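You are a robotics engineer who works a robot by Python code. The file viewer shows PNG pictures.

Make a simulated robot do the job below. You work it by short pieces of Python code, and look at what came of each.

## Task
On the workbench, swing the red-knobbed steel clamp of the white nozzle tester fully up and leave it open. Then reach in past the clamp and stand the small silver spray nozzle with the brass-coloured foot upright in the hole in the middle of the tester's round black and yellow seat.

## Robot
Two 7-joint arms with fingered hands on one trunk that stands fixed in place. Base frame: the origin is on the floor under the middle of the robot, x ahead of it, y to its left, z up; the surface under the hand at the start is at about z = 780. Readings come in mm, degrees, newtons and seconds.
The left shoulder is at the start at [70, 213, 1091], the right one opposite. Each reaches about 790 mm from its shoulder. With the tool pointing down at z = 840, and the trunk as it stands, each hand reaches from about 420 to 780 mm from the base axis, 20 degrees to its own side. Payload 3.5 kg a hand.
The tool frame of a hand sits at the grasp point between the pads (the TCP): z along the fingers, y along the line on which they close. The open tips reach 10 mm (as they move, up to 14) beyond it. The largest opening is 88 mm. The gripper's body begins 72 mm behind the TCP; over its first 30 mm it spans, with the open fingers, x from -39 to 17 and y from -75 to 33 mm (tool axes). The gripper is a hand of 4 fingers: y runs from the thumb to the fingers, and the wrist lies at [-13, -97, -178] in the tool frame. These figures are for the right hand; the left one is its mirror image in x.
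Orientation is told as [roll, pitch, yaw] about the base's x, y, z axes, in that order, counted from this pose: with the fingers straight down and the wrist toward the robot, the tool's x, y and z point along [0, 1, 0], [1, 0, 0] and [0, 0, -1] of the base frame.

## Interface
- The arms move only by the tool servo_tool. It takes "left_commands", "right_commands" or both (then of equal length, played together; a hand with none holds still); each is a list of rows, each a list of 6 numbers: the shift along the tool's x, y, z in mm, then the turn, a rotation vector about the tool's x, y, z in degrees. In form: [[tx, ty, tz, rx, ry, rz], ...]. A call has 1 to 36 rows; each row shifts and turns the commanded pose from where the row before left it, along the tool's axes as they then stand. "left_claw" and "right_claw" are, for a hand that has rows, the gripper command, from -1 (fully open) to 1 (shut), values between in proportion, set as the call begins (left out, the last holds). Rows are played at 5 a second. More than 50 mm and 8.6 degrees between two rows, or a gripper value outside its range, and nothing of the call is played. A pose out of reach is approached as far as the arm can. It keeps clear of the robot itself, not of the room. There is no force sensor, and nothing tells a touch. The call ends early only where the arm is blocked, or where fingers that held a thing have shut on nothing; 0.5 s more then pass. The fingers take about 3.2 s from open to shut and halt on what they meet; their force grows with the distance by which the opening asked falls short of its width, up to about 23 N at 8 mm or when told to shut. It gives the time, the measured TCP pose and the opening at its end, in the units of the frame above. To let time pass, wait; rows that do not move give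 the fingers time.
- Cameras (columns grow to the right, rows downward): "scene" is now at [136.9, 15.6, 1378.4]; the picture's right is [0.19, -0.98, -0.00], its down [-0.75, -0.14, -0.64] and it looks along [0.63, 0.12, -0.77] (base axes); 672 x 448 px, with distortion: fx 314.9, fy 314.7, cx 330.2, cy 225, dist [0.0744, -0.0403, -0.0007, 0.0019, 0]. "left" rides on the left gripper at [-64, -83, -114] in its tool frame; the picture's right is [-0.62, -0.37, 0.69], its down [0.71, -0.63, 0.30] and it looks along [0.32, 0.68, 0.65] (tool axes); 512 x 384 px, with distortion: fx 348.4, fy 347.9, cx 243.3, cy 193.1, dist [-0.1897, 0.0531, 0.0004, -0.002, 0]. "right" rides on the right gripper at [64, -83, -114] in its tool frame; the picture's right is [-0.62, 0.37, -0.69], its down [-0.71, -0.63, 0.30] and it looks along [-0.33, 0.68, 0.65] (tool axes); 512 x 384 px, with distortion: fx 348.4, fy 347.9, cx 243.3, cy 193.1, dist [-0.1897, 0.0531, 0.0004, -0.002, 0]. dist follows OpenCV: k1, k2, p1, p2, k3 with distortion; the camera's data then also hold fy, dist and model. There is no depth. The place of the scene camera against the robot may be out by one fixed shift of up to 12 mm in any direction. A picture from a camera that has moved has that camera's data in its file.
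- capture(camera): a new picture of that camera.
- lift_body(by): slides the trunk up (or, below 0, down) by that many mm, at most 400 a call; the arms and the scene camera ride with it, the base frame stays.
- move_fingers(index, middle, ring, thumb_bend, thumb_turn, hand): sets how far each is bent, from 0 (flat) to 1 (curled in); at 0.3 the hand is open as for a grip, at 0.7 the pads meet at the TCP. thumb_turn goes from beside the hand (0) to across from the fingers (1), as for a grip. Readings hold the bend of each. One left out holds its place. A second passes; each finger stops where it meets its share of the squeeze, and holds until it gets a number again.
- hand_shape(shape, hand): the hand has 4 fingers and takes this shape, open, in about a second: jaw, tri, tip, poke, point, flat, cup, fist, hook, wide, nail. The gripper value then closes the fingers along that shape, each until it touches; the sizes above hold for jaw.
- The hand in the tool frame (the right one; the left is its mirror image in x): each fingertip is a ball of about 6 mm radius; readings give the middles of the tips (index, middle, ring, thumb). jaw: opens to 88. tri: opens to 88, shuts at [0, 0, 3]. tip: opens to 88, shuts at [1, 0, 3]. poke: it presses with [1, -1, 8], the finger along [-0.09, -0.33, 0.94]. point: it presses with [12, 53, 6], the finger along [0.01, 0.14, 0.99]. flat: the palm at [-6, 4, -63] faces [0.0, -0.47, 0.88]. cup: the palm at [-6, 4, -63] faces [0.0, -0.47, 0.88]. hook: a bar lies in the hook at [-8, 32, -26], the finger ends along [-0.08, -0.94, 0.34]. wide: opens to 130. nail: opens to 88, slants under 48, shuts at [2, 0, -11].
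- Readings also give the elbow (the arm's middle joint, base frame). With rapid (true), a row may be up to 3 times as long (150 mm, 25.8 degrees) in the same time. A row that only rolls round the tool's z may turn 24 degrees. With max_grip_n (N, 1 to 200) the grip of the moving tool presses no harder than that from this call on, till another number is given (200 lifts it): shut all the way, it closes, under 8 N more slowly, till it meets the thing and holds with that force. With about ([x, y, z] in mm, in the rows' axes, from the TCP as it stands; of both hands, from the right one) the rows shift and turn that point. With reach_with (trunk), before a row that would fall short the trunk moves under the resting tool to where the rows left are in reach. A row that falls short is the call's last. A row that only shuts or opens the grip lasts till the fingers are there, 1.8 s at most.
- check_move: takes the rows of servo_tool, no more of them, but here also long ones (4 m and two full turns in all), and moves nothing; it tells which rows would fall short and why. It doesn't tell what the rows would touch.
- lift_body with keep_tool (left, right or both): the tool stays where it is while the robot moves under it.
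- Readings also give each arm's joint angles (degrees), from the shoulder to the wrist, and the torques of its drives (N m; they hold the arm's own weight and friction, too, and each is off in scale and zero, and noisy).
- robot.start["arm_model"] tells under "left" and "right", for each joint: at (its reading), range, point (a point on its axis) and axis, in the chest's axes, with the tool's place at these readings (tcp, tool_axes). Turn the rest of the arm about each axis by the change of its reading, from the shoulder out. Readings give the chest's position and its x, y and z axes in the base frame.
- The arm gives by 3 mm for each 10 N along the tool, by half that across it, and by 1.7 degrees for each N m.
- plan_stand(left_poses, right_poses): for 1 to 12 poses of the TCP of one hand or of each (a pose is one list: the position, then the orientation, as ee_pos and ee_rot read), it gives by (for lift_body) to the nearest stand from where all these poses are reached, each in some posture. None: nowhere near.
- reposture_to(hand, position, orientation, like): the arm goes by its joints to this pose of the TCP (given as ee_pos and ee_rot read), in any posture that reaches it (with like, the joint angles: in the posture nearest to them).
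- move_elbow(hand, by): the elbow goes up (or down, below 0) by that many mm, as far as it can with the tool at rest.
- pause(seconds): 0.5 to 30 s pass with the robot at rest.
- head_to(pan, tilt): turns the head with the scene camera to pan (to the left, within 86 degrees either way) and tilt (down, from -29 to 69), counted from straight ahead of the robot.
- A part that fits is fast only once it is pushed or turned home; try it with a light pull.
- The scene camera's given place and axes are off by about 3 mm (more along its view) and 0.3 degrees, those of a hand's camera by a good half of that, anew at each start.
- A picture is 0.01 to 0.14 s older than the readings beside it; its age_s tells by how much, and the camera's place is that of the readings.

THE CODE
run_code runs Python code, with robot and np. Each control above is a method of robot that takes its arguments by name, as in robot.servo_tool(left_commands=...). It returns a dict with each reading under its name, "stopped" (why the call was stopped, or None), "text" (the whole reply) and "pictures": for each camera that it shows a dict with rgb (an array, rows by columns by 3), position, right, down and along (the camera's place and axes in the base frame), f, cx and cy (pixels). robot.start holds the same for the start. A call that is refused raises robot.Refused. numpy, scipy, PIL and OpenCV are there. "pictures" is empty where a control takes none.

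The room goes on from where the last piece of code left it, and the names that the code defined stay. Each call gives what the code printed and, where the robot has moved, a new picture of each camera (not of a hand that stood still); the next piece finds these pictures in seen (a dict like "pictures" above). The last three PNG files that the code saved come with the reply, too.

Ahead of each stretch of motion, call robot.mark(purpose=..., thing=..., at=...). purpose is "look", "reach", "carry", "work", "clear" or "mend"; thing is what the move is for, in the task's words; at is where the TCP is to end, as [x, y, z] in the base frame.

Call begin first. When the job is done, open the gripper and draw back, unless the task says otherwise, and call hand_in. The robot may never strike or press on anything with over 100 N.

Request:
begin()

```text
The code runs in /workdir/runs/start0.
t: 0.0
left_ee_pos: [532.2, 179.9, 1079.8]
left_ee_rot: [0.0, 0.0, 0.0]
left_gripper_width: 87.5
left_shape: jaw
left_bend: [0.3, 0.3, 0.3, 0.3, 0.97]
left_fingertips: [[-5.8, 49.6, 1.7], [8.7, 49.9, 3.2], [23.0, 50.0, 0.0], [-0.2, -50.6, 0.8]]
left_joint angles: [157.9, 23.7, 36.2, 103.6, 45.3, -18.8, -16.1]
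left_joint torques: [12.03, -2.67, 3.42, -4.54, -0.31, 0.44, 0.1]
left_elbow: [195.7, 313.8, 1341.0]
right_ee_pos: [493.5, -297.8, 1046.2]
right_ee_rot: [-0.1, 0.1, 0.1]
right_gripper_width: 87.4
right_shape: jaw
right_bend: [0.3, 0.3, 0.3, 0.3, 0.97]
right_fingertips: [[5.1, 48.8, 2.0], [-8.5, 49.7, 2.9], [-23.1, 49.3, 0.8], [0.0, -50.3, 1.9]]
right_joint angles: [169.8, 5.0, -17.5, 115.1, -9.9, -17.8, -12.5]
right_joint torques: [8.43, -2.56, 0.65, -5.78, -0.29, 0.43, 0.12]
right_elbow: [151.0, -248.7, 1375.9]
trunk travel left (down, up): [-654.0, 186.0]
chest position: [3.3, -0.3, 1089.7]
chest axes: [[1.0, -0.0002, -0.0026], [0.0002, 1.0, 0.0001], [0.0026, -0.0001, 1.0]]
head pan, tilt: [10.7, 50.0]
at 0 s; pictures: scene, right, left
```

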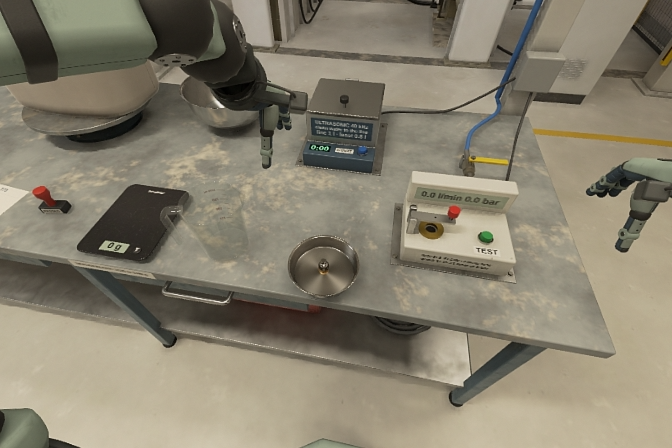

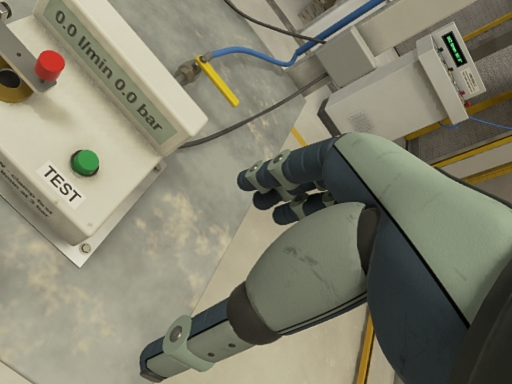

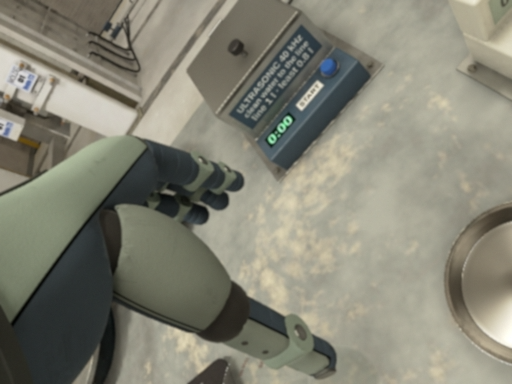

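```python
import numpy as np, cv2
from PIL import Image
S=robot.start
print(S.keys())
for k,p in S['pictures'].items():
    print(k,{a:(b if a!='rgb' else b.shape) for a,b in p.items()})
print(S['arm_model'])
def crop(p,box,name,s=6):
    im=Image.fromarray(p['rgb']).crop(box)
    im=im.resize((im.width*s,im.height*s),Image.BICUBIC); im.save(name)
P0=S['pictures']
crop(P0['scene'],(380,160,530,290),'a.png',7)
crop(P0['scene'],(280,225,370,305),'b.png',10)
crop(P0['right'],(0,0,220,280),'c.png',4)
```

```text
dict_keys(['stopped', 'text', 't', 'left_ee_pos', 'left_ee_rot', 'left_gripper_width', 'left_shape', 'left_bend', 'left_fingertips', 'left_joint angles', 'left_joint torques', 'left_elbow', 'right_ee_pos', 'right_ee_rot', 'right_gripper_width', 'right_shape', 'right_bend', 'right_fingertips', 'right_joint angles', 'right_joint torques', 'right_elbow', 'trunk travel left (down, up)', 'chest position', 'chest axes', 'head pan, tilt', 'pictures', 'arm_model'])
scene {'position': array([ 136.9,   15.6, 1378.4]), 'right': array([ 1.856e-01, -9.826e-01, -6.000e-04]), 'down': array([-0.7544, -0.1421, -0.6408]), 'along': array([ 0.6296,  0.1194, -0.7677]), 'f': 314.9, 'cx': 330.2, 'cy': 225.0, 'fy': 314.7, 'dist': array([ 0.0744, -0.0403, -0.0007,  0.0019,  0.    ]), 'model': 'radial', 'age_s': 0.051, 'rgb': (448, 672, 3)}
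right {'position': array([ 410.6, -233.8, 1159. ]), 'right': array([ 0.3682, -0.6215,  0.6915]), 'down': array([-0.6318, -0.7129, -0.3044]), 'along': array([ 0.6822, -0.3247, -0.6552]), 'f': 348.4, 'cx': 243.3, 'cy': 193.1, 'fy': 347.9, 'dist': array([-0.1897,  0.0531,  0.0004, -0.002 ,  0.    ]), 'model': 'radial', 'age_s': 0.048, 'rgb': (384, 512, 3)}
left {'position': array([ 448.8,  115.5, 1193.9]), 'right': array([-0.3702, -0.6188, -0.6928]), 'down': array([-0.6296,  0.7155, -0.3026]), 'along': array([ 0.683 ,  0.3242, -0.6545]), 'f': 348.4, 'cx': 243.3, 'cy': 193.1, 'fy': 347.9, 'dist': array([-0.1897,  0.0531,  0.0004, -0.002 ,  0.    ]), 'model': 'radial', 'age_s': 0.026, 'rgb': (384, 512, 3)}
{'left': {'at': [157.93, 23.68, 36.23, 103.61, 45.34, -18.75, -16.15], 'range': [[-66.0, 170.0], [-23.0, 147.0], [-147.0, 147.0], [2.0, 144.0], [-84.0, 84.0], [-115.0, 115.0], [-172.0, 172.0]], 'point': [[67.1, 145.5, 0.3], [67.1, 213.0, 0.3], [97.4, 248.5, 75.5], [192.2, 315.9, 248.7], [370.0, 185.9, 210.3], [429.2, 192.4, 169.3], [462.5, 192.4, 125.5]], 'axis': [[0.0, -1.0, 0.0001], [-0.9277, 0.0, 0.3733], [-0.3419, -0.4017, -0.8496], [0.4274, 0.7387, -0.5212], [0.5293, 0.263, 0.8067], [0.221, -0.9607, 0.1682], [-0.6055, 0.0001, 0.7958]], 'slides': [False, False, False, False, False, False, False], 'tcp': [526.9, 179.8, -8.1], 'tool_axes': [[0.0004, 1.0, 0.0002], [1.0, -0.0004, 0.0047], [0.0047, 0.0002, -1.0]]}, 'right': {'at': [169.79, 5.01, -17.46, 115.14, -9.89, -17.83, -12.49], 'range': [[-66.0, 170.0], [-23.0, 147.0], [-147.0, 147.0], [2.0, 144.0], [-84.0, 84.0], [-115.0, 115.0], [-172.0, 172.0]], 'point': [[67.1, -145.3, 0.3], [67.1, -212.8, 0.4], [82.6, -220.5, 87.2], [145.5, -247.2, 284.2], [332.7, -304.9, 176.6], [391.5, -309.7, 134.9], [424.8, -309.8, 91.1]], 'axis':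 [[0.0, -1.0, 0.0001], [0.9846, 0.0, -0.1747], [0.174, -0.0872, 0.9809], [0.31, 0.9503, 0.0295], [-0.5546, 0.206, -0.8062], [-0.1728, -0.9763, -0.1306], [0.6051, -0.0006, -0.7961]], 'slides': [False, False, False, False, False, False, False], 'tcp': [489.2, -297.2, -42.5], 'tool_axes': [[0.0007, 1.0, -0.0003], [1.0, -0.0007, 0.0042], [0.0042, -0.0003, -1.0]]}}
at 0 s; pictures: a.png, b.png, c.png
```

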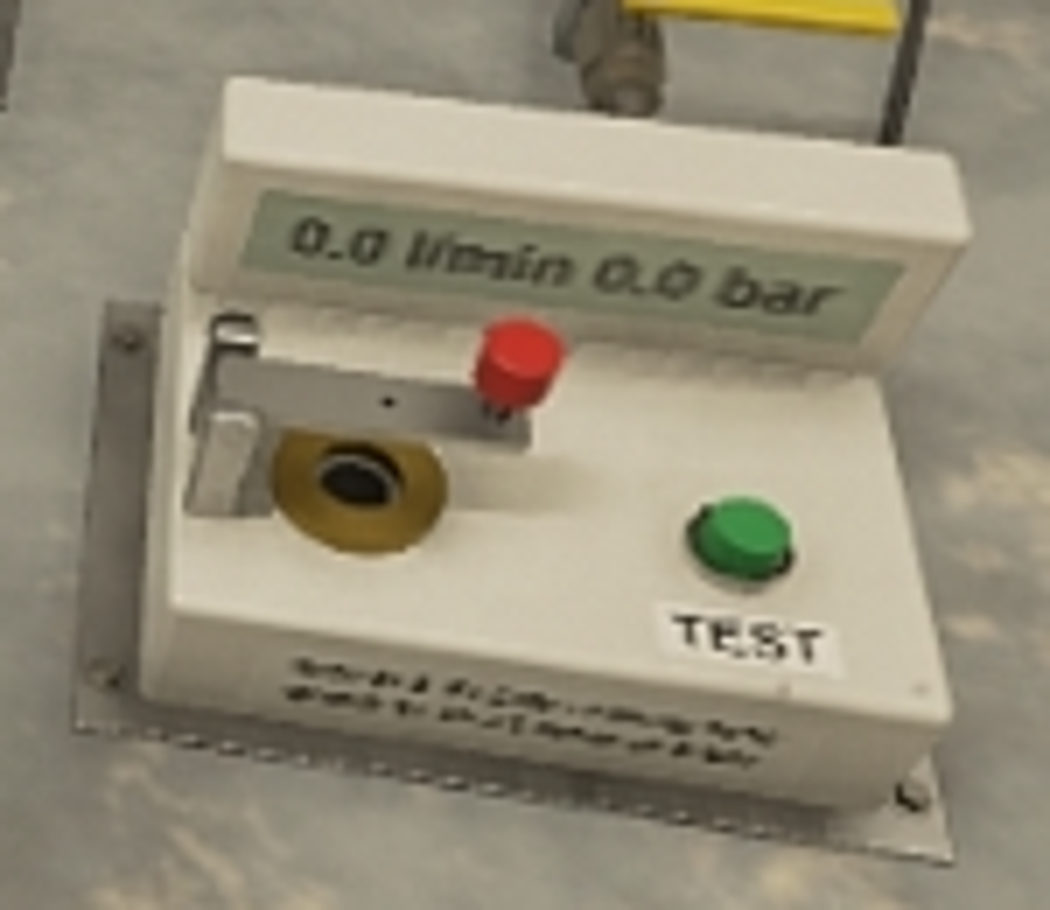

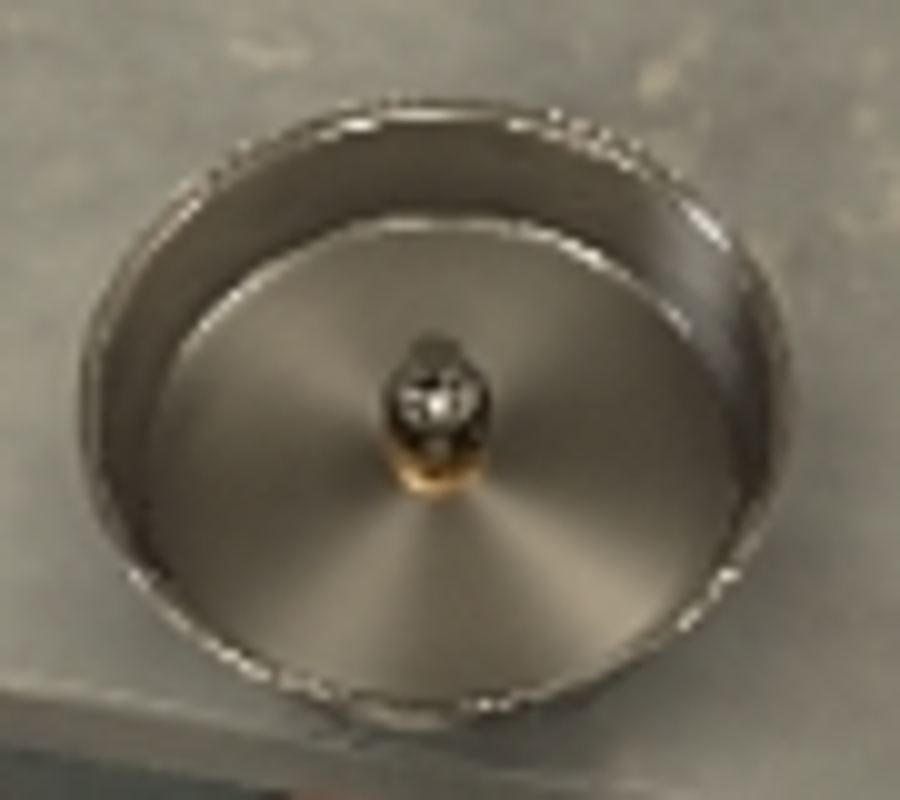

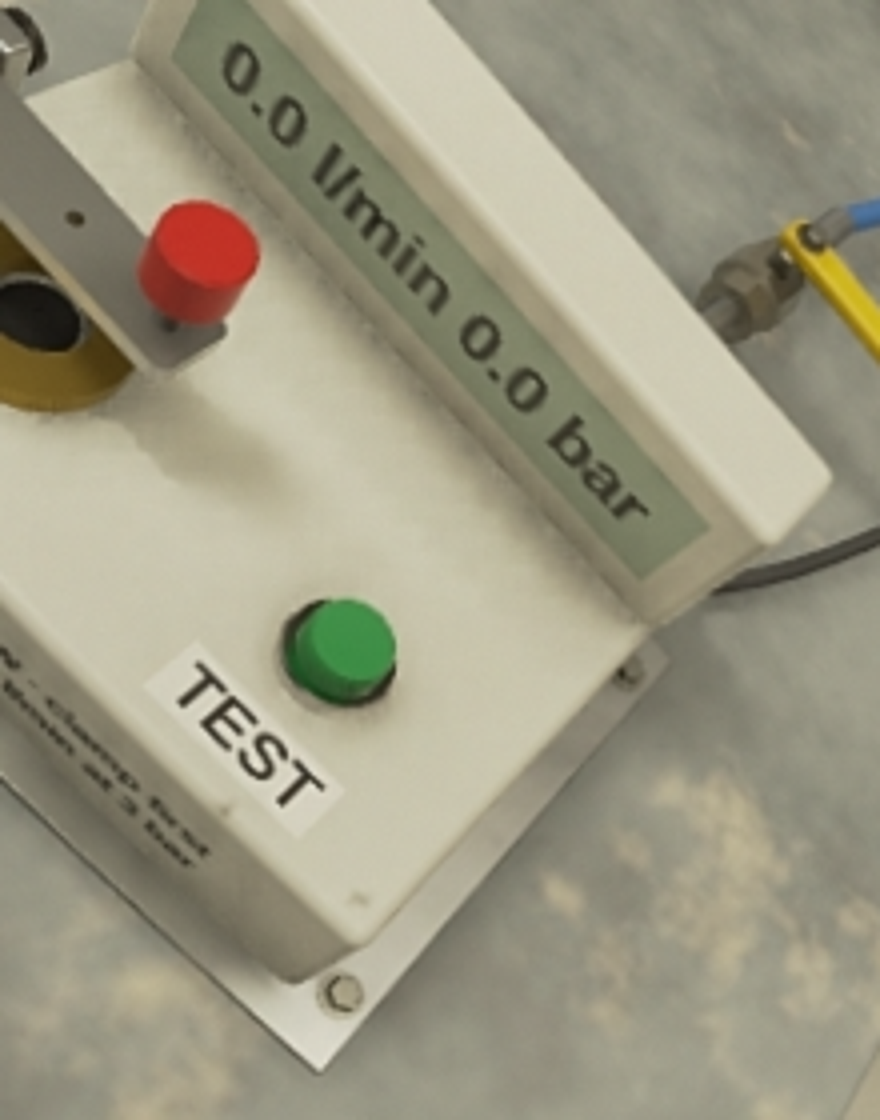

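```python
from scipy.spatial.transform import Rotation as Rot
from scipy.optimize import least_squares
np.set_printoptions(precision=2,suppress=True,linewidth=160)
def Kof(p): return np.array([[p['f'],0,p['cx']],[0,p['fy'],p['cy']],[0,0,1.]])
def Rc(p): return np.stack([p['right'],p['down'],p['along']],1)
def ray(p,uv):
    n=cv2.undistortPointsIter(np.array([[uv]],float),Kof(p),np.array(p['dist'],float),None,None,(3,100,1e-9))[0,0]
    d=Rc(p)@np.array([n[0],n[1],1.]); return np.array(p['position'],float),d/np.linalg.norm(d)
def proj(p,X):
    X=np.atleast_2d(X).astype(float); c=(X-p['position'])@Rc(p)
    return cv2.projectPoints(c,np.zeros(3),np.zeros(3),Kof(p),np.array(p['dist'],float))[0][:,0]
def onz(p,uv,z):
    o,d=ray(p,uv); return o+d*(z-o[2])/d[2]
def tri(*obs):
    A=np.zeros((3,3));b=np.zeros(3);rs=[ray(p,uv) for p,uv in obs]
    for o,d in rs:
        M=np.eye(3)-np.outer(d,d);A+=M;b+=M@o
    X=np.linalg.solve(A,b)
    return X,[float(np.round(np.linalg.norm(np.cross(X-o,d)),2)) for o,d in rs]
def avgcap(cam,n=6):
    ps=[robot.capture(camera=cam)['pictures'][cam] for i in range(n)]
    p=dict(ps[-1]); p['rgb']=np.clip(np.mean([q['rgb'].astype(float) for q in ps],0)+.5,0,255).astype(np.uint8); return p
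def A(x,y): return (380+(x+.5)/7-.5,160+(y+.5)/7-.5)
def C(x,y): return ((x+.5)/4-.5,(y+.5)/4-.5)
sc,rr,ll=P0['scene'],P0['right'],P0['left']
for n,a,c in [('knob top',(526,347),(209,243)),('green top',(754,527),(351,641)),('bar hole',(388,402),(75,218)),('plate FR',(954,862),(320,1073)),('bolt FR',(911,793),(342,993)),('top FR',(948,722),(358,945)),('disp FR top',(970,242),(766,545)),('disp BR top',(955,155),(832,478)),('hole',(359,477),(36,312)),('bar FR',(529,447),(162,372)),('bar BR',(533,400),(228,325))]:
    print(n,*tri((sc,A(*a)),(rr,C(*c))))
print('plate FR',onz(sc,A(954,862),782),onz(rr,C(320,1073),782))
print('plate FL',onz(sc,A(73,733),782),onz(ll,(458,69),782))
print('nozzle foot',onz(sc,(323.3,271),782))
crop(ll,(400,0,512,384),'a.png',3)
```

```text
knob top [ 597.49 -145.18  918.17] [1.3, 1.3]
green top [ 588.8  -222.57  866.58] [0.86, 0.86]
bar hole [ 598.01 -115.51  888.33] [1.17, 1.17]
plate FR [ 532.05 -294.46  797.71] [0.12, 0.12]
bolt FR [ 550.71 -284.49  801.99] [0.51, 0.51]
top FR [ 543.1  -273.52  849.08] [0.18, 0.18]
disp FR top [ 665.92 -272.53  914.15] [1.94, 1.94]
disp BR top [ 701.51 -273.43  915.53] [2.44, 2.44]
hole [ 597.08 -115.84  853.57] [2.02, 2.02]
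bar FR [ 587.46 -154.12  888.73] [1.1, 1.1]
bar BR [ 603.85 -154.71  892.92] [0.23, 0.23]
plate FR [ 542.84 -302.77  782.  ] [ 537.23 -297.18  782.  ]
plate FL [538.64 -43.5  782.  ] [725.47 -41.59 782.  ]
nozzle foot [493.8   98.84 782.  ]
at 0 s; pictures: a.png
```

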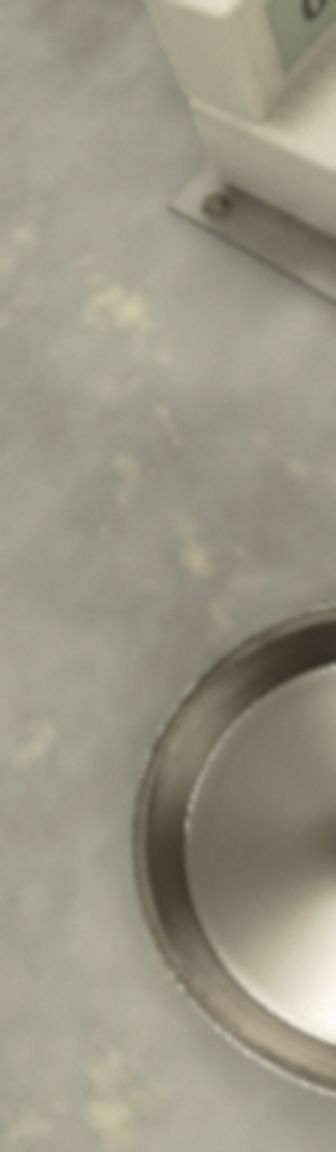

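```python
sc=avgcap('scene',8); rr=avgcap('right',8); ll=avgcap('left',8)
R0=np.array([[0,1,0],[1,0,0],[0,0,-1.]]).T
def Rtool(rpy): return Rot.from_euler('xyz',rpy,degrees=True).as_matrix()@R0
def rpy_of(R): return Rot.from_matrix(R@R0.T).as_euler('xyz',degrees=True)
def tips(r,h): return np.array(r[h+'_ee_pos'])+np.array(r[h+'_fingertips'])@Rtool(r[h+'_ee_rot']).T
from PIL import ImageDraw
def show(p,box,name,s=6,pts=None,lines=None,grid=0,gamma=1):
    a=p['rgb']
    if gamma!=1: a=(255*(a/255.)**gamma).astype(np.uint8)
    im=Image.fromarray(a).crop(box)
    im=im.resize((im.width*s,im.height*s),Image.LANCZOS); d=ImageDraw.Draw(im)
    T=lambda u:((u[0]-box[0]+.5)*s-.5,(u[1]-box[1]+.5)*s-.5)
    if pts is not None:
        for u in proj(p,pts):
            x,y=T(u); d.line([x-4,y,x+4,y],fill=(0,255,255)); d.line([x,y-4,x,y+4],fill=(0,255,255))
    for L in (lines or []):
        d.line([T(u) for u in proj(p,L)],fill=(255,0,255))
    if grid:
        for u in range(-(-box[0]//grid)*grid,box[2],grid):
            x,_=T((u,0)); d.line([x,0,x,8],fill=(255,255,0)); d.text((x+2,8),str(u),fill=(255,255,0))
        for v in range(-(-box[1]//grid)*grid,box[3],grid):
            _,y=T((0,v)); d.line([0,y,8,y],fill=(255,255,0)); d.text((10,y-5),str(v),fill=(255,255,0))
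    im.save(name)
show(sc,(570,150,672,270),'a.png',8,tips(S,'right'),grid=10)
show(sc,(240,70,400,190),'b.png',7,tips(S,'left'),grid=10)
show(ll,(170,0,400,230),'c.png',4,tips(S,'left'),grid=20)
```

```text
at 0 s; pictures: a.png, b.png, c.png
```

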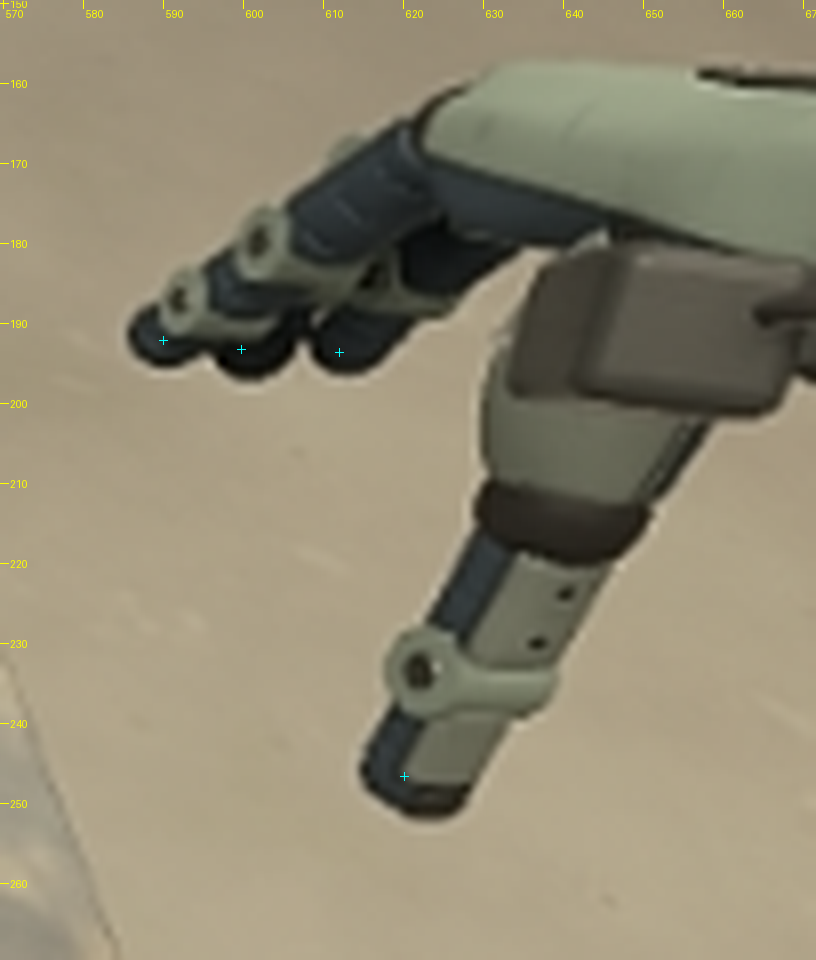

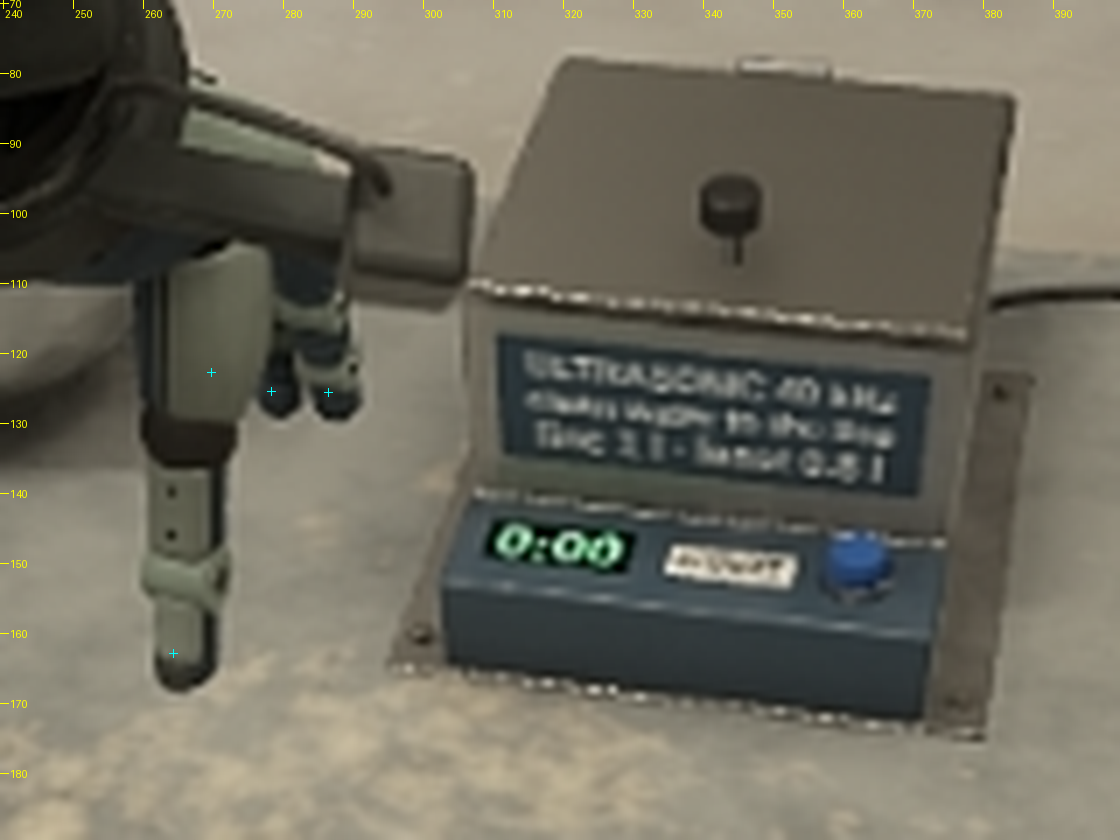

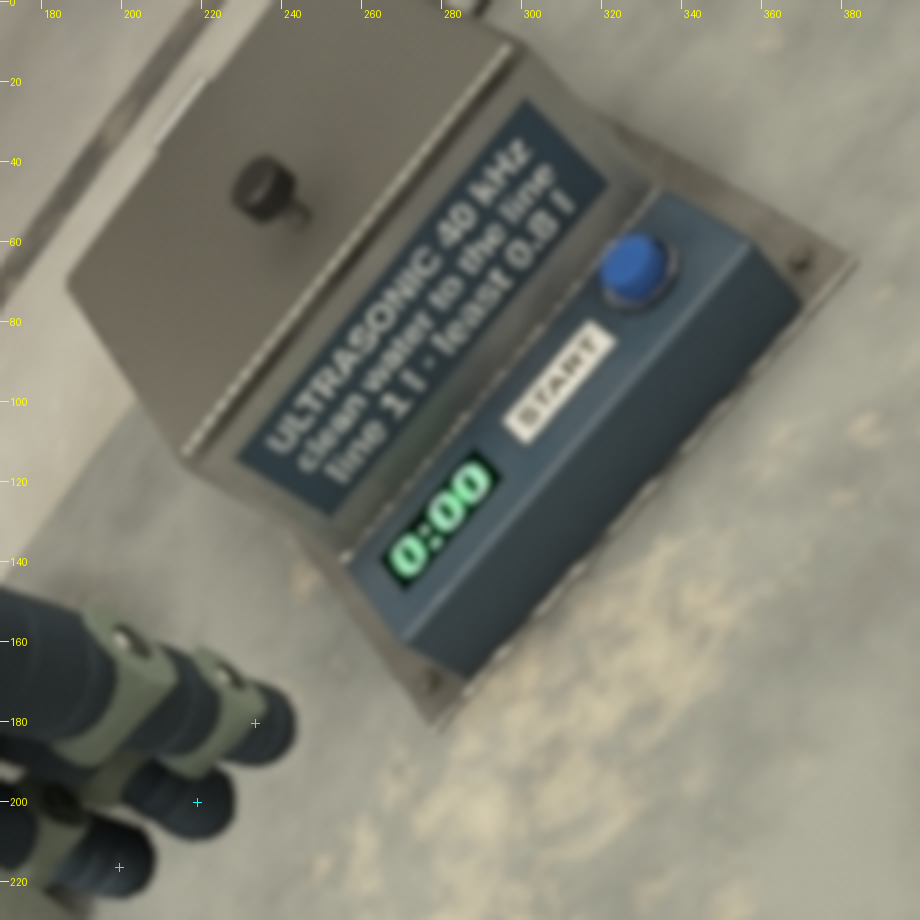

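```python
def ortho(p,z,x0,x1,y0,y1,s=1.):
    xs=np.arange(x1,x0,-1/s); ys=np.arange(y1,y0,-1/s)
    X,Y=np.meshgrid(xs,ys,indexing='ij')
    Pw=np.stack([X,Y,np.full_like(X,z)],-1).reshape(-1,3)
    c=(Pw-p['position'])@Rc(p); x=c[:,0]/c[:,2]; y=c[:,1]/c[:,2]; r2=x*x+y*y
    k1,k2,p1,p2,k3=p['dist']; f=1+k1*r2+k2*r2*r2
    u=(x*f+2*p1*x*y+p2*(r2+2*x*x))*p['f']+p['cx']; v=(y*f+p1*(r2+2*y*y)+2*p2*x*y)*p['fy']+p['cy']
    u[(c[:,2]<=0)|(r2>2)]=-10
    return cv2.remap(p['rgb'],u.reshape(X.shape).astype(np.float32),v.reshape(X.shape).astype(np.float32),cv2.INTER_CUBIC)
ims=[ortho(p,780,380,950,-480,420) for p in (sc,rr,ll)]
Image.fromarray(ims[0]).save('a.png');Image.fromarray(ims[1]).save('b.png');Image.fromarray(ims[2]).save('c.png')
def B(x,y): return (240+(x+.5)/7-.5,70+(y+.5)/7-.5)
def D(x,y): return (170+(x+.5)/4-.5,(y+.5)/4-.5)
ML=[((732,192),(256,181)),((859,549),(630,262)),((497,333),(236,459)),((503,454),(329,518)),((931,376),(527,97)),((919,497),(610,184)),((421,635),(431,683)),((954,703),(800,263)),((731,566),(559,382)),((560,545),(441,520)),((567,58),(66,285))]
for a,b in ML: print(tri((sc,B(*a)),(ll,D(*b))))
```

```text
(array([931.71, 128.48, 946.1 ]), [1.16, 1.16])
(array([854.67,  63.59, 848.3 ]), [1.93, 1.93])
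(array([883.72, 211.42, 907.84]), [0.84, 0.84])
(array([892.97, 214.07, 848.35]), [0.59, 0.59])
(array([887.51,  44.38, 905.57]), [1.19, 1.19])
(array([891.25,  43.87, 849.42]), [1.5, 1.5])
(array([838.89, 238.45, 795.42]), [0.13, 0.13])
(array([850.  ,  17.87, 783.93]), [0.21, 0.21])
(array([859.26, 113.74, 831.36]), [0.89, 0.89])
(array([852.18, 182.14, 837.63]), [0.83, 0.83])
(array([1131.89,  235.16,  893.9 ]), [0.78, 0.78])
at 0 s; pictures: a.png, b.png, c.png
```

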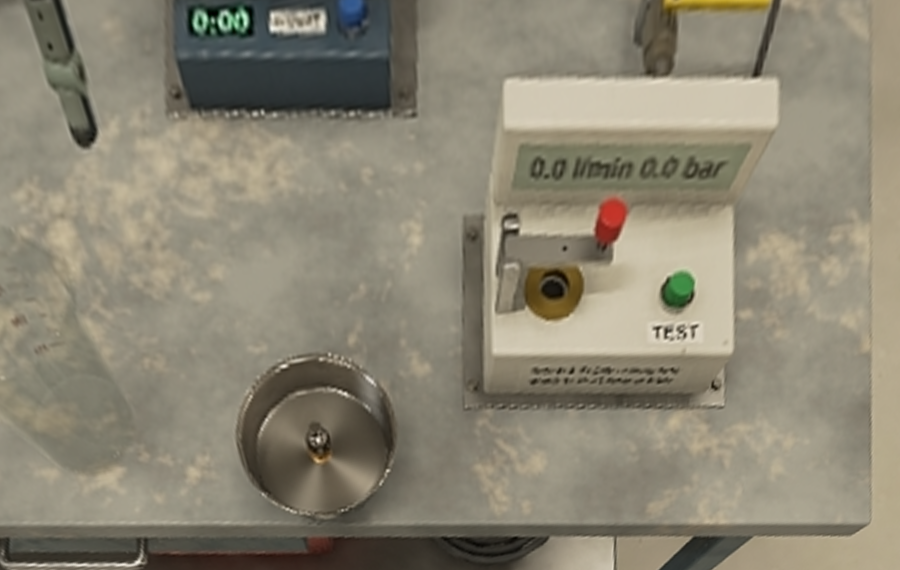

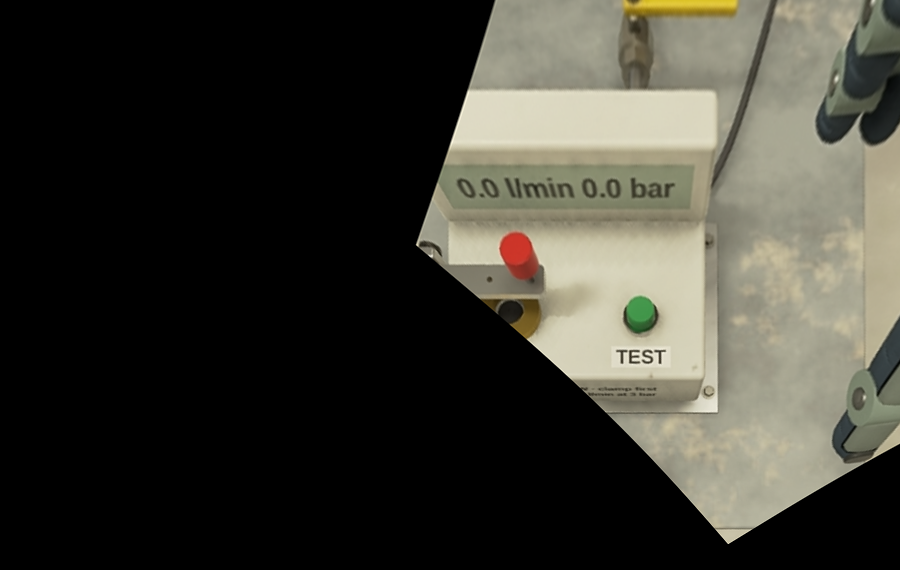

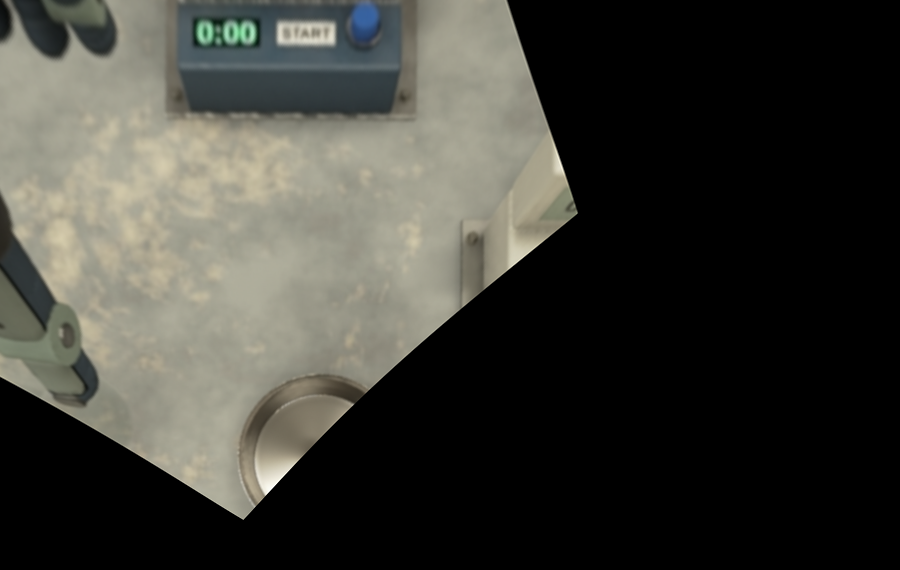

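```python
def hp(im):
    g=im.astype(np.float32); g=g[...,0]*1.5-g[...,2]*.5
    return cv2.GaussianBlur(g,(0,0),1.5)-cv2.GaussianBlur(g,(0,0),8)
def pmatch(pa,pb,x,y,z=780,h=22,m=12):
    a=hp(ortho(pa,z,x-h-m,x+h+m,y-h-m,y+h+m)); b=hp(ortho(pb,z,x-h-m,x+h+m,y-h-m,y+h+m))
    r=cv2.matchTemplate(b,a[m:-m,m:-m],cv2.TM_CCOEFF_NORMED); i,j=np.unravel_index(r.argmax(),r.shape)
    if not(0<i<2*m and 0<j<2*m): return None
    di=.5*(r[i-1,j]-r[i+1,j])/(r[i-1,j]-2*r[i,j]+r[i+1,j]); dj=.5*(r[i,j-1]-r[i,j+1])/(r[i,j-1]-2*r[i,j]+r[i,j+1])
    d=np.array([-(i+di-m),-(j+dj-m),0])
    return r.max(),d,proj(pa,[x,y,z])[0],proj(pb,np.array([x,y,z])+d)[0]
TM=[]
for nm,pb,pts in [('ll',ll,[(790,250),(790,160),(750,300),(700,230),(730,10),(660,60),(600,270),(485,230),(775,60),(690,300),(660,200)]),('rr',rr,[(690,-350),(690,-410),(630,-410),(640,-355),(505,-265),(480,-290),(490,-400),(560,-380)])]:
    for x,y in pts:
        r=pmatch(sc,pb,x,y)
        if r: print(nm,x,y,round(float(r[0]),2),r[1])
        if r and r[0]>.75: TM.append(('table',[('sc',r[2]),(nm,r[3])]))
show(sc,(395,190,475,255),'a.png',12,grid=5)
show(rr,(0,0,100,120),'b.png',8,grid=10)
show(sc,(305,250,343,283),'c.png',24,grid=5,gamma=.7)
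```

```text
ll 790 250 0.99 [-0.61  0.82  0.  ]
ll 790 160 0.99 [-1.26  1.01  0.  ]
ll 750 300 0.99 [0.08 1.14 0.  ]
ll 700 230 0.99 [-0.17  1.61  0.  ]
ll 730 10 1.0 [-2.   1.9  0. ]
ll 660 60 0.99 [-1.38  1.97  0.  ]
ll 600 270 0.97 [0.52 2.37 0.  ]
ll 485 230 0.36 [-1.68  4.69  0.  ]
ll 775 60 0.99 [-2.02  1.2   0.  ]
ll 690 300 0.99 [0.41 1.53 0.  ]
ll 660 200 0.99 [-0.26  2.04  0.  ]
rr 690 -350 0.99 [-6.84  5.81  0.  ]
rr 690 -410 0.99 [-6.81  6.21  0.  ]
rr 630 -410 0.99 [-6.29  6.25  0.  ]
rr 640 -355 0.99 [-6.29  5.73  0.  ]
rr 505 -265 0.55 [-3.81  4.4   0.  ]
rr 480 -290 0.58 [-2.81  4.6   0.  ]
rr 490 -400 0.31 [ 6.54 -3.16  0.  ]
rr 560 -380 0.97 [-5.59  5.99  0.  ]
at 0 s; pictures: a.png, b.png, c.png
```

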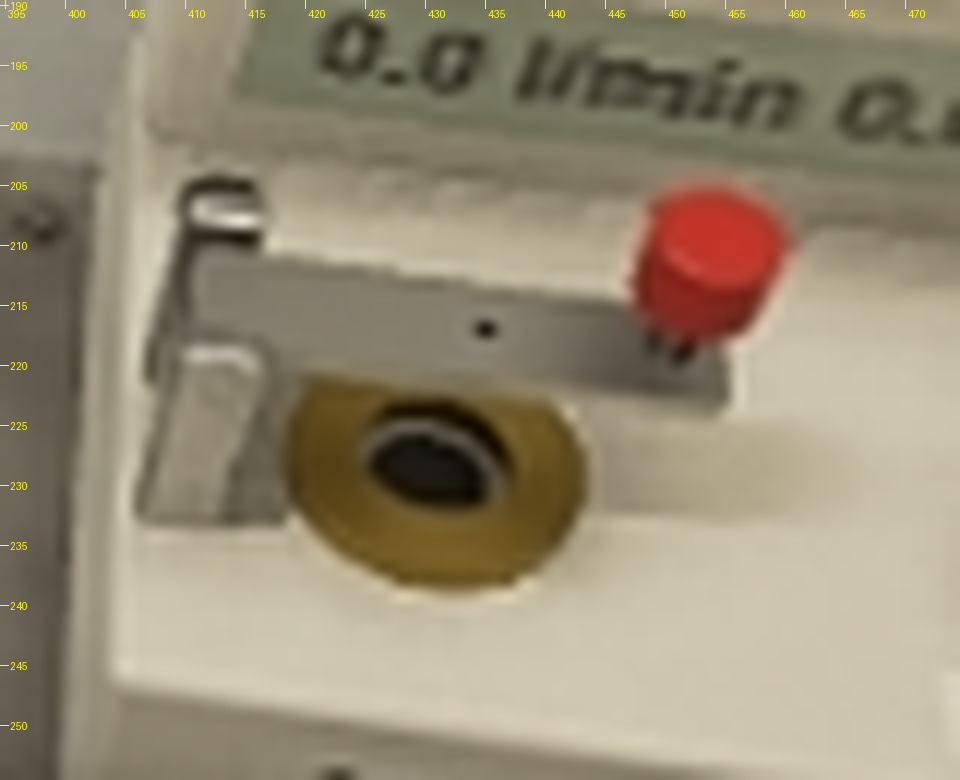

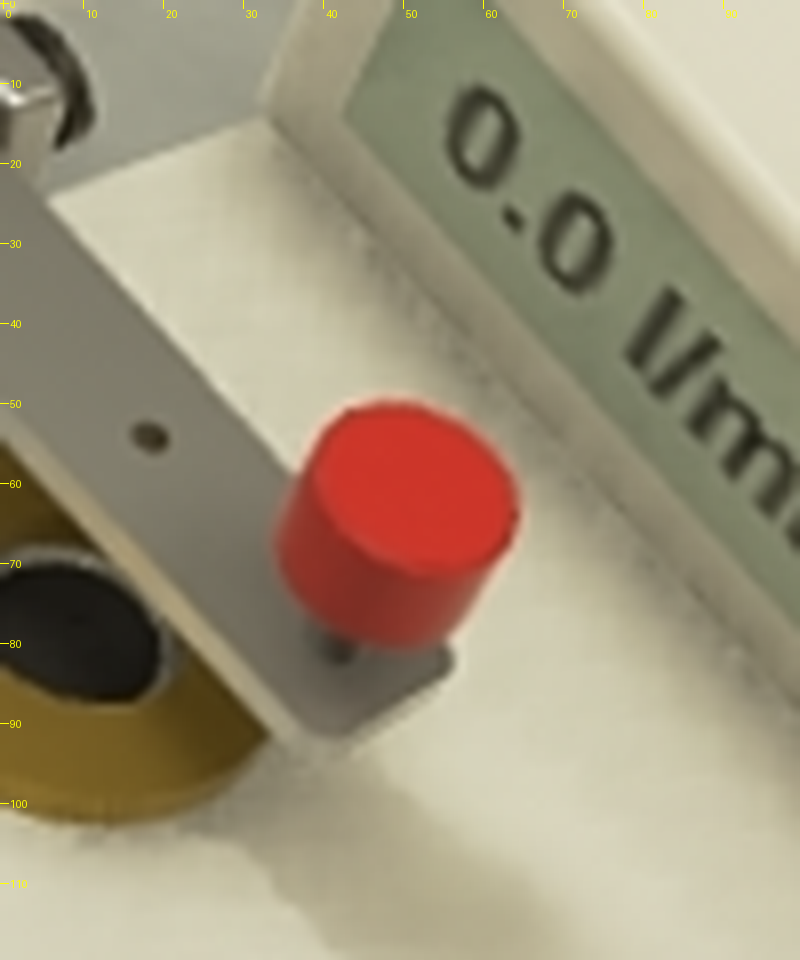

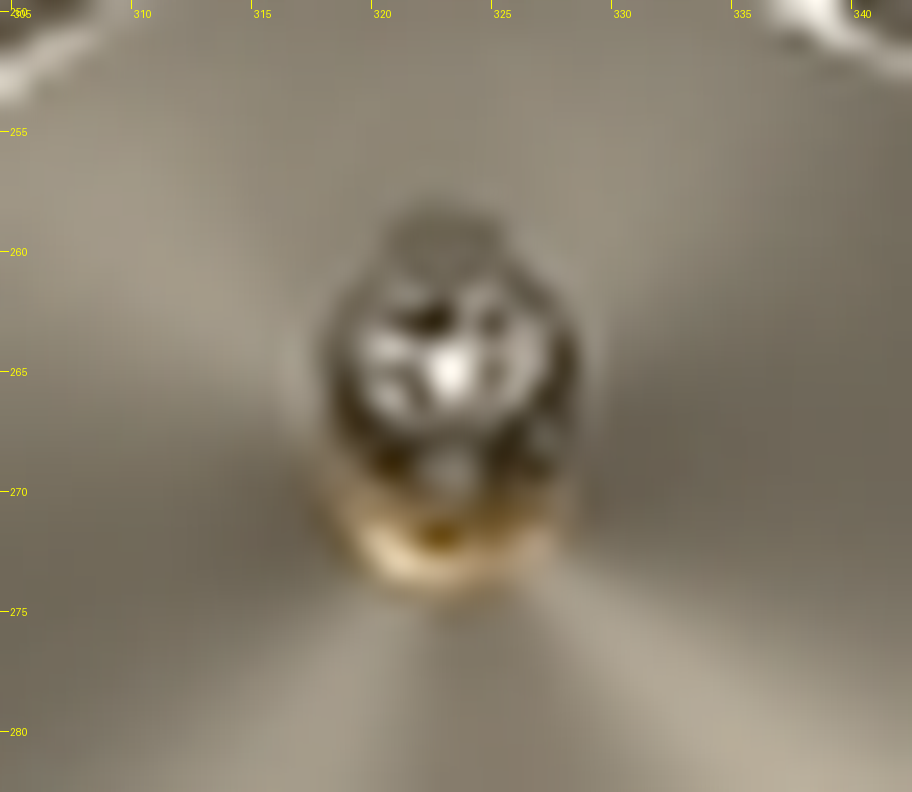

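```python
def px(box,s,x,y): return (box[0]+(x+.5)/s-.5,box[1]+(y+.5)/s-.5)
def corr(p,c):
    q=dict(p); R=Rc(p); U,_,Vt=np.linalg.svd(R); R=U@Vt
    q['position']=p['position']+R@c[:3]; R=R@Rot.from_rotvec(c[3:6],degrees=True).as_matrix()
    q['right'],q['down'],q['along']=R.T; return q
V={'sc':(sc,'scene'),'rr':(rr,'right'),'ll':(ll,'left')}
E=lambda x,y:px((395,190),12,x,y); F=lambda x,y:px((0,0),8,x,y)
PTS={}
for i,(t,o) in enumerate(TM): PTS['table%d'%i]=o
for i,(a,b) in enumerate(ML): PTS['us%d'%i]=[('sc',B(*a)),('ll',D(*b))]
PTS['knob']=[('sc',E(720,236)),('rr',F(417,488))]
PTS['barhole']=[('sc',E(485,328)),('rr',F(150,437))]
for n,a,c in [('green',(754,527),(351,641)),('plateFR',(954,862),(320,1073)),('boltFR',(911,793),(342,993)),('topFR',(948,722),(358,945))]:
    PTS[n]=[('sc',A(*a)),('rr',C(*c))]
tr,tl=tips(S,'right'),tips(S,'left')
G=lambda x,y:px((570,150),8,x,y)
KN=[('sc',tr[0],G(167,335)),('sc',tr[1],G(250,346)),('sc',tr[2],G(350,343)),('sc',tl[0],B(337,397)),('sc',tl[1],B(279,395)),('ll',tl[0],D(255,724)),('ll',tl[1],D(196,800))]
def BA(V,PTS,KN,zs=3,verbose=True):
    cams=['scene','right','left']; names=list(PTS); vs=list(V)
    X0=[tri(*[(V[v][0],uv) for v,uv in PTS[n]])[0] for n in names]
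    x0=np.r_[np.zeros(18),780,np.zeros(6*len(vs)),np.ravel(X0)]
    def un(x):
        cc={c:x[6*i:6*i+6] for i,c in enumerate(cams)}; e=x[19:19+6*len(vs)].reshape(-1,6)
        return cc,x[18],e,{v:corr(V[v][0],cc[V[v][1]]+e[i]) for i,v in enumerate(vs)},x[19+6*len(vs):].reshape(-1,3)
    def f(x):
        cc,z,e,Q,X=un(x); r=[cc['scene'][:3]/6,cc['scene'][3:]/.3,cc['right'][:3]/1.5,cc['right'][3:]/.17,cc['left'][:3]/1.5,cc['left'][3:]/.17,[(z-780)/zs],(e[:,:3]/.4).ravel(),(e[:,3:]/.07).ravel()]
        for n,Xi in zip(names,X):
            for v,uv in PTS[n]: r.append((proj(Q[v],Xi)[0]-uv)/(.25 if n.startswith('table') else .45))
            if n.startswith('table'): r.append([(Xi[2]-z)/.1])
        for v,Xi,uv in KN: r.append((proj(Q[v],Xi)[0]-uv)/1.)
        return np.concatenate(r)
    s=least_squares(f,x0,loss='soft_l1',f_scale=2); cc,z,e,Q,X=un(s.x)
    sd=np.sqrt(np.diag(np.linalg.inv(s.jac.T@s.jac)))[19+6*len(vs):].reshape(-1,3)
    if verbose:
        print('cost',s.cost,'z',z,cc)
        for n,Xi,d in zip(names,X,sd):
            if not n.startswith('table'): print(n,Xi,d)
    return cc,z,Q,dict(zip(names,X))
CC,ZT,Q,XX=BA(V,PTS,KN)
```

```text
cost 6.747734328102446 z 779.7623911255024 {'scene': array([-2.06, -1.95, -0.36, -0.18, -0.  ,  0.26]), 'right': array([ 1.9 ,  0.05,  0.29, -0.04,  0.15,  0.03]), 'left': array([ 0.29, -0.02, -0.96, -0.03, -0.06, -0.05])}
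us0 [927.99 128.49 947.46] [12.91  1.32  6.81]
us1 [854.3   64.33 847.23] [7.81 1.19 6.49]
us2 [890.6  213.76 902.95] [32.67  7.66 21.28]
us3 [901.73 216.9  841.41] [20.75  5.02 15.69]
us4 [885.42  44.9  906.14] [7.53 1.24 4.95]
us5 [890.7   44.43 848.78] [7.82 1.32 5.95]
us6 [843.31 240.38 790.95] [11.1   3.75 10.67]
us7 [849.92  18.22 783.61] [6.47 1.52 6.26]
us8 [859.92 114.42 830.14] [8.97 1.15 7.6 ]
us9 [855.42 183.59 834.39] [12.19  2.53 10.34]
us10 [1116.29  232.49  900.69] [30.14  5.99 13.9 ]
knob [ 603.29 -145.18  911.64] [1.95 0.85 2.06]
barhole [ 603.5  -115.09  882.02] [1.91 0.88 2.19]
green [ 596.4  -224.84  856.44] [2.02 1.06 2.59]
plateFR [ 538.91 -299.57  783.13] [1.74 1.47 3.18]
boltFR [ 558.28 -289.43  787.26] [1.86 1.42 3.21]
topFR [ 550.36 -277.74  836.52] [1.78 1.31 2.83]
at 0 s; pictures: none, as the robot has not moved
```

```python
qs,qr,ql=Q['sc'],Q['rr'],Q['ll']
def onx(p,uv,x):
    o,d=ray(p,uv); return o+d*(x-o[0])/d[0]
def ony(p,uv,y):
    o,d=ray(p,uv); return o+d*(y-o[1])/d[1]
print('post front base L,R',onz(qs,E(140,520),839),onz(qs,E(215,524),839))
print('bar left back',onz(qs,E(195,250),882))
print('bar corners',onz(qr,F(325,745),882),onz(qr,F(460,670),882),onz(qr,F(50,200),882),onz(qr,F(0,400),882))
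for x in (580,585,590): print('post front top',onx(qs,E(187,352),x),onx(qs,E(258,358),x))
for x in (615,620): print('post back top',onx(qs,E(190,208),x),onx(qs,E(262,218),x),onx(qr,F(15,97),x))
print('seat',onx(qs,E(435,458),603.4),onx(qr,F(68,625),603.4))
print('disp base',onz(qr,F(270,120),839),onz(qr,C(648,622),839))
print('disp top',tri((qs,A(970,242)),(qr,C(766,545))),tri((qs,A(955,155)),(qr,C(832,478))))
print('top FL',onz(qs,E(112,680),839))
def circ(c,r,n=48,ax='z'):
    t=np.linspace(0,2*np.pi,n); c=np.array(c,float)
    return c+r*(np.stack([np.cos(t),np.sin(t),0*t],1) if ax=='z' else np.stack([0*t,np.cos(t),np.sin(t)],1))
L=[circ((603.3,-145.2,911.6),12),circ((603.3,-145.2,893.6),12),circ((603.4,-115.1,846),11),circ((603.4,-115.1,842),26)]
show(qs,(395,190,475,255),'a.png',12,lines=L)
show(qr,(0,0,100,120),'b.png',8,lines=L)
H=lambda x,y:px((305,250),24,x,y)
print('foot front',onz(qs,H(445,600),783),'sides',onz(qs,H(322,370),800),onz(qs,H(580,370),800))
for z in (800,805,810,815,820): print(onz(qs,H(443,240),z))
Bb=lambda x,y:px((280,225),10,x,y); Lc=lambda x,y:px((400,0),3,x,y)
rim=[(qs,Bb(*u)) for u in [(85,400),(430,104),(790,400),(450,712),(180,205),(700,205),(135,575),(728,580)]]+[(ql,Lc(*u)) for u in [(133,850),(170,715),(215,660),(330,605),(180,990),(330,1090)]]
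def fitc(obs,x0,zfix=None):
    f=lambda x:[np.linalg.norm(onz(p,uv,x[2] if zfix is None else zfix)[:2]-x[:2])-x[3] for p,uv in obs]
    s=least_squares(f,x0); return s.x,s.fun
print('rim',fitc(rim,[500,100,815,75]))
bot=[(qs,Bb(*u)) for u in [(200,330),(430,222),(600,258),(690,335),(150,440),(745,470)]]+[(ql,Lc(*u)) for u in [(187,840),(215,745),(330,665),(215,945),(330,1040)]]
print('bot',fitc(bot,[500,100,783,70]))
```

```text
post front base L,R [586.13 -64.97 839.  ] [587.62 -78.19 839.  ]
bar left back [613.65 -65.9  882.  ]
bar corners [ 593.07 -154.61  882.  ] [ 613.2  -155.34  882.  ] [615.04 -85.45 882.  ] [ 592.4  -104.17  882.  ]
post front top [580.   -63.41 892.26] [580.   -74.94 893.08]
post front top [585.   -64.33 886.75] [585.   -75.99 887.58]
post front top [590.   -65.24 881.23] [590.   -77.04 882.08]
post back top [615.   -63.3  890.95] [615.   -75.63 890.71] [615.   -77.38 890.08]
post back top [620.   -64.15 885.83] [620.   -76.61 885.59] [620.   -73.5  883.45]
seat [ 603.4  -114.98  846.93] [ 603.4  -114.45  842.77]
disp base [683.08 -62.98 839.  ] [ 684.32 -276.69  839.  ]
disp top (array([ 676.5 , -276.85,  904.4 ]), [0.09, 0.09]) (array([ 711.7 , -277.43,  907.05]), [0.31, 0.31])
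top FL [549.19 -61.28 839.  ]
foot front [483.6   99.97 783.  ] sides [495.07 113.2  800.  ] [499.25  90.33 800.  ]
[510.7  105.21 800.  ]
[507.48 104.46 805.  ]
[504.27 103.71 810.  ]
[501.05 102.95 815.  ]
[497.84 102.2  820.  ]
rim (array([489.85, 100.42, 818.34,  74.7 ]), array([-1.24,  0.67, -0.3 ,  0.03, -0.7 , -0.38, -0.26,  0.28, -0.07, -0.44,  0.33,  0.13,  1.41,  0.53]))
bot (array([488.36,  98.94, 790.71,  64.31]), array([ 0.61, -0.01,  0.05, -0.43, -0.04,  0.91,  0.08,  0.52, -1.03, -0.18, -0.49]))
at 0 s; pictures: a.png, b.png
```

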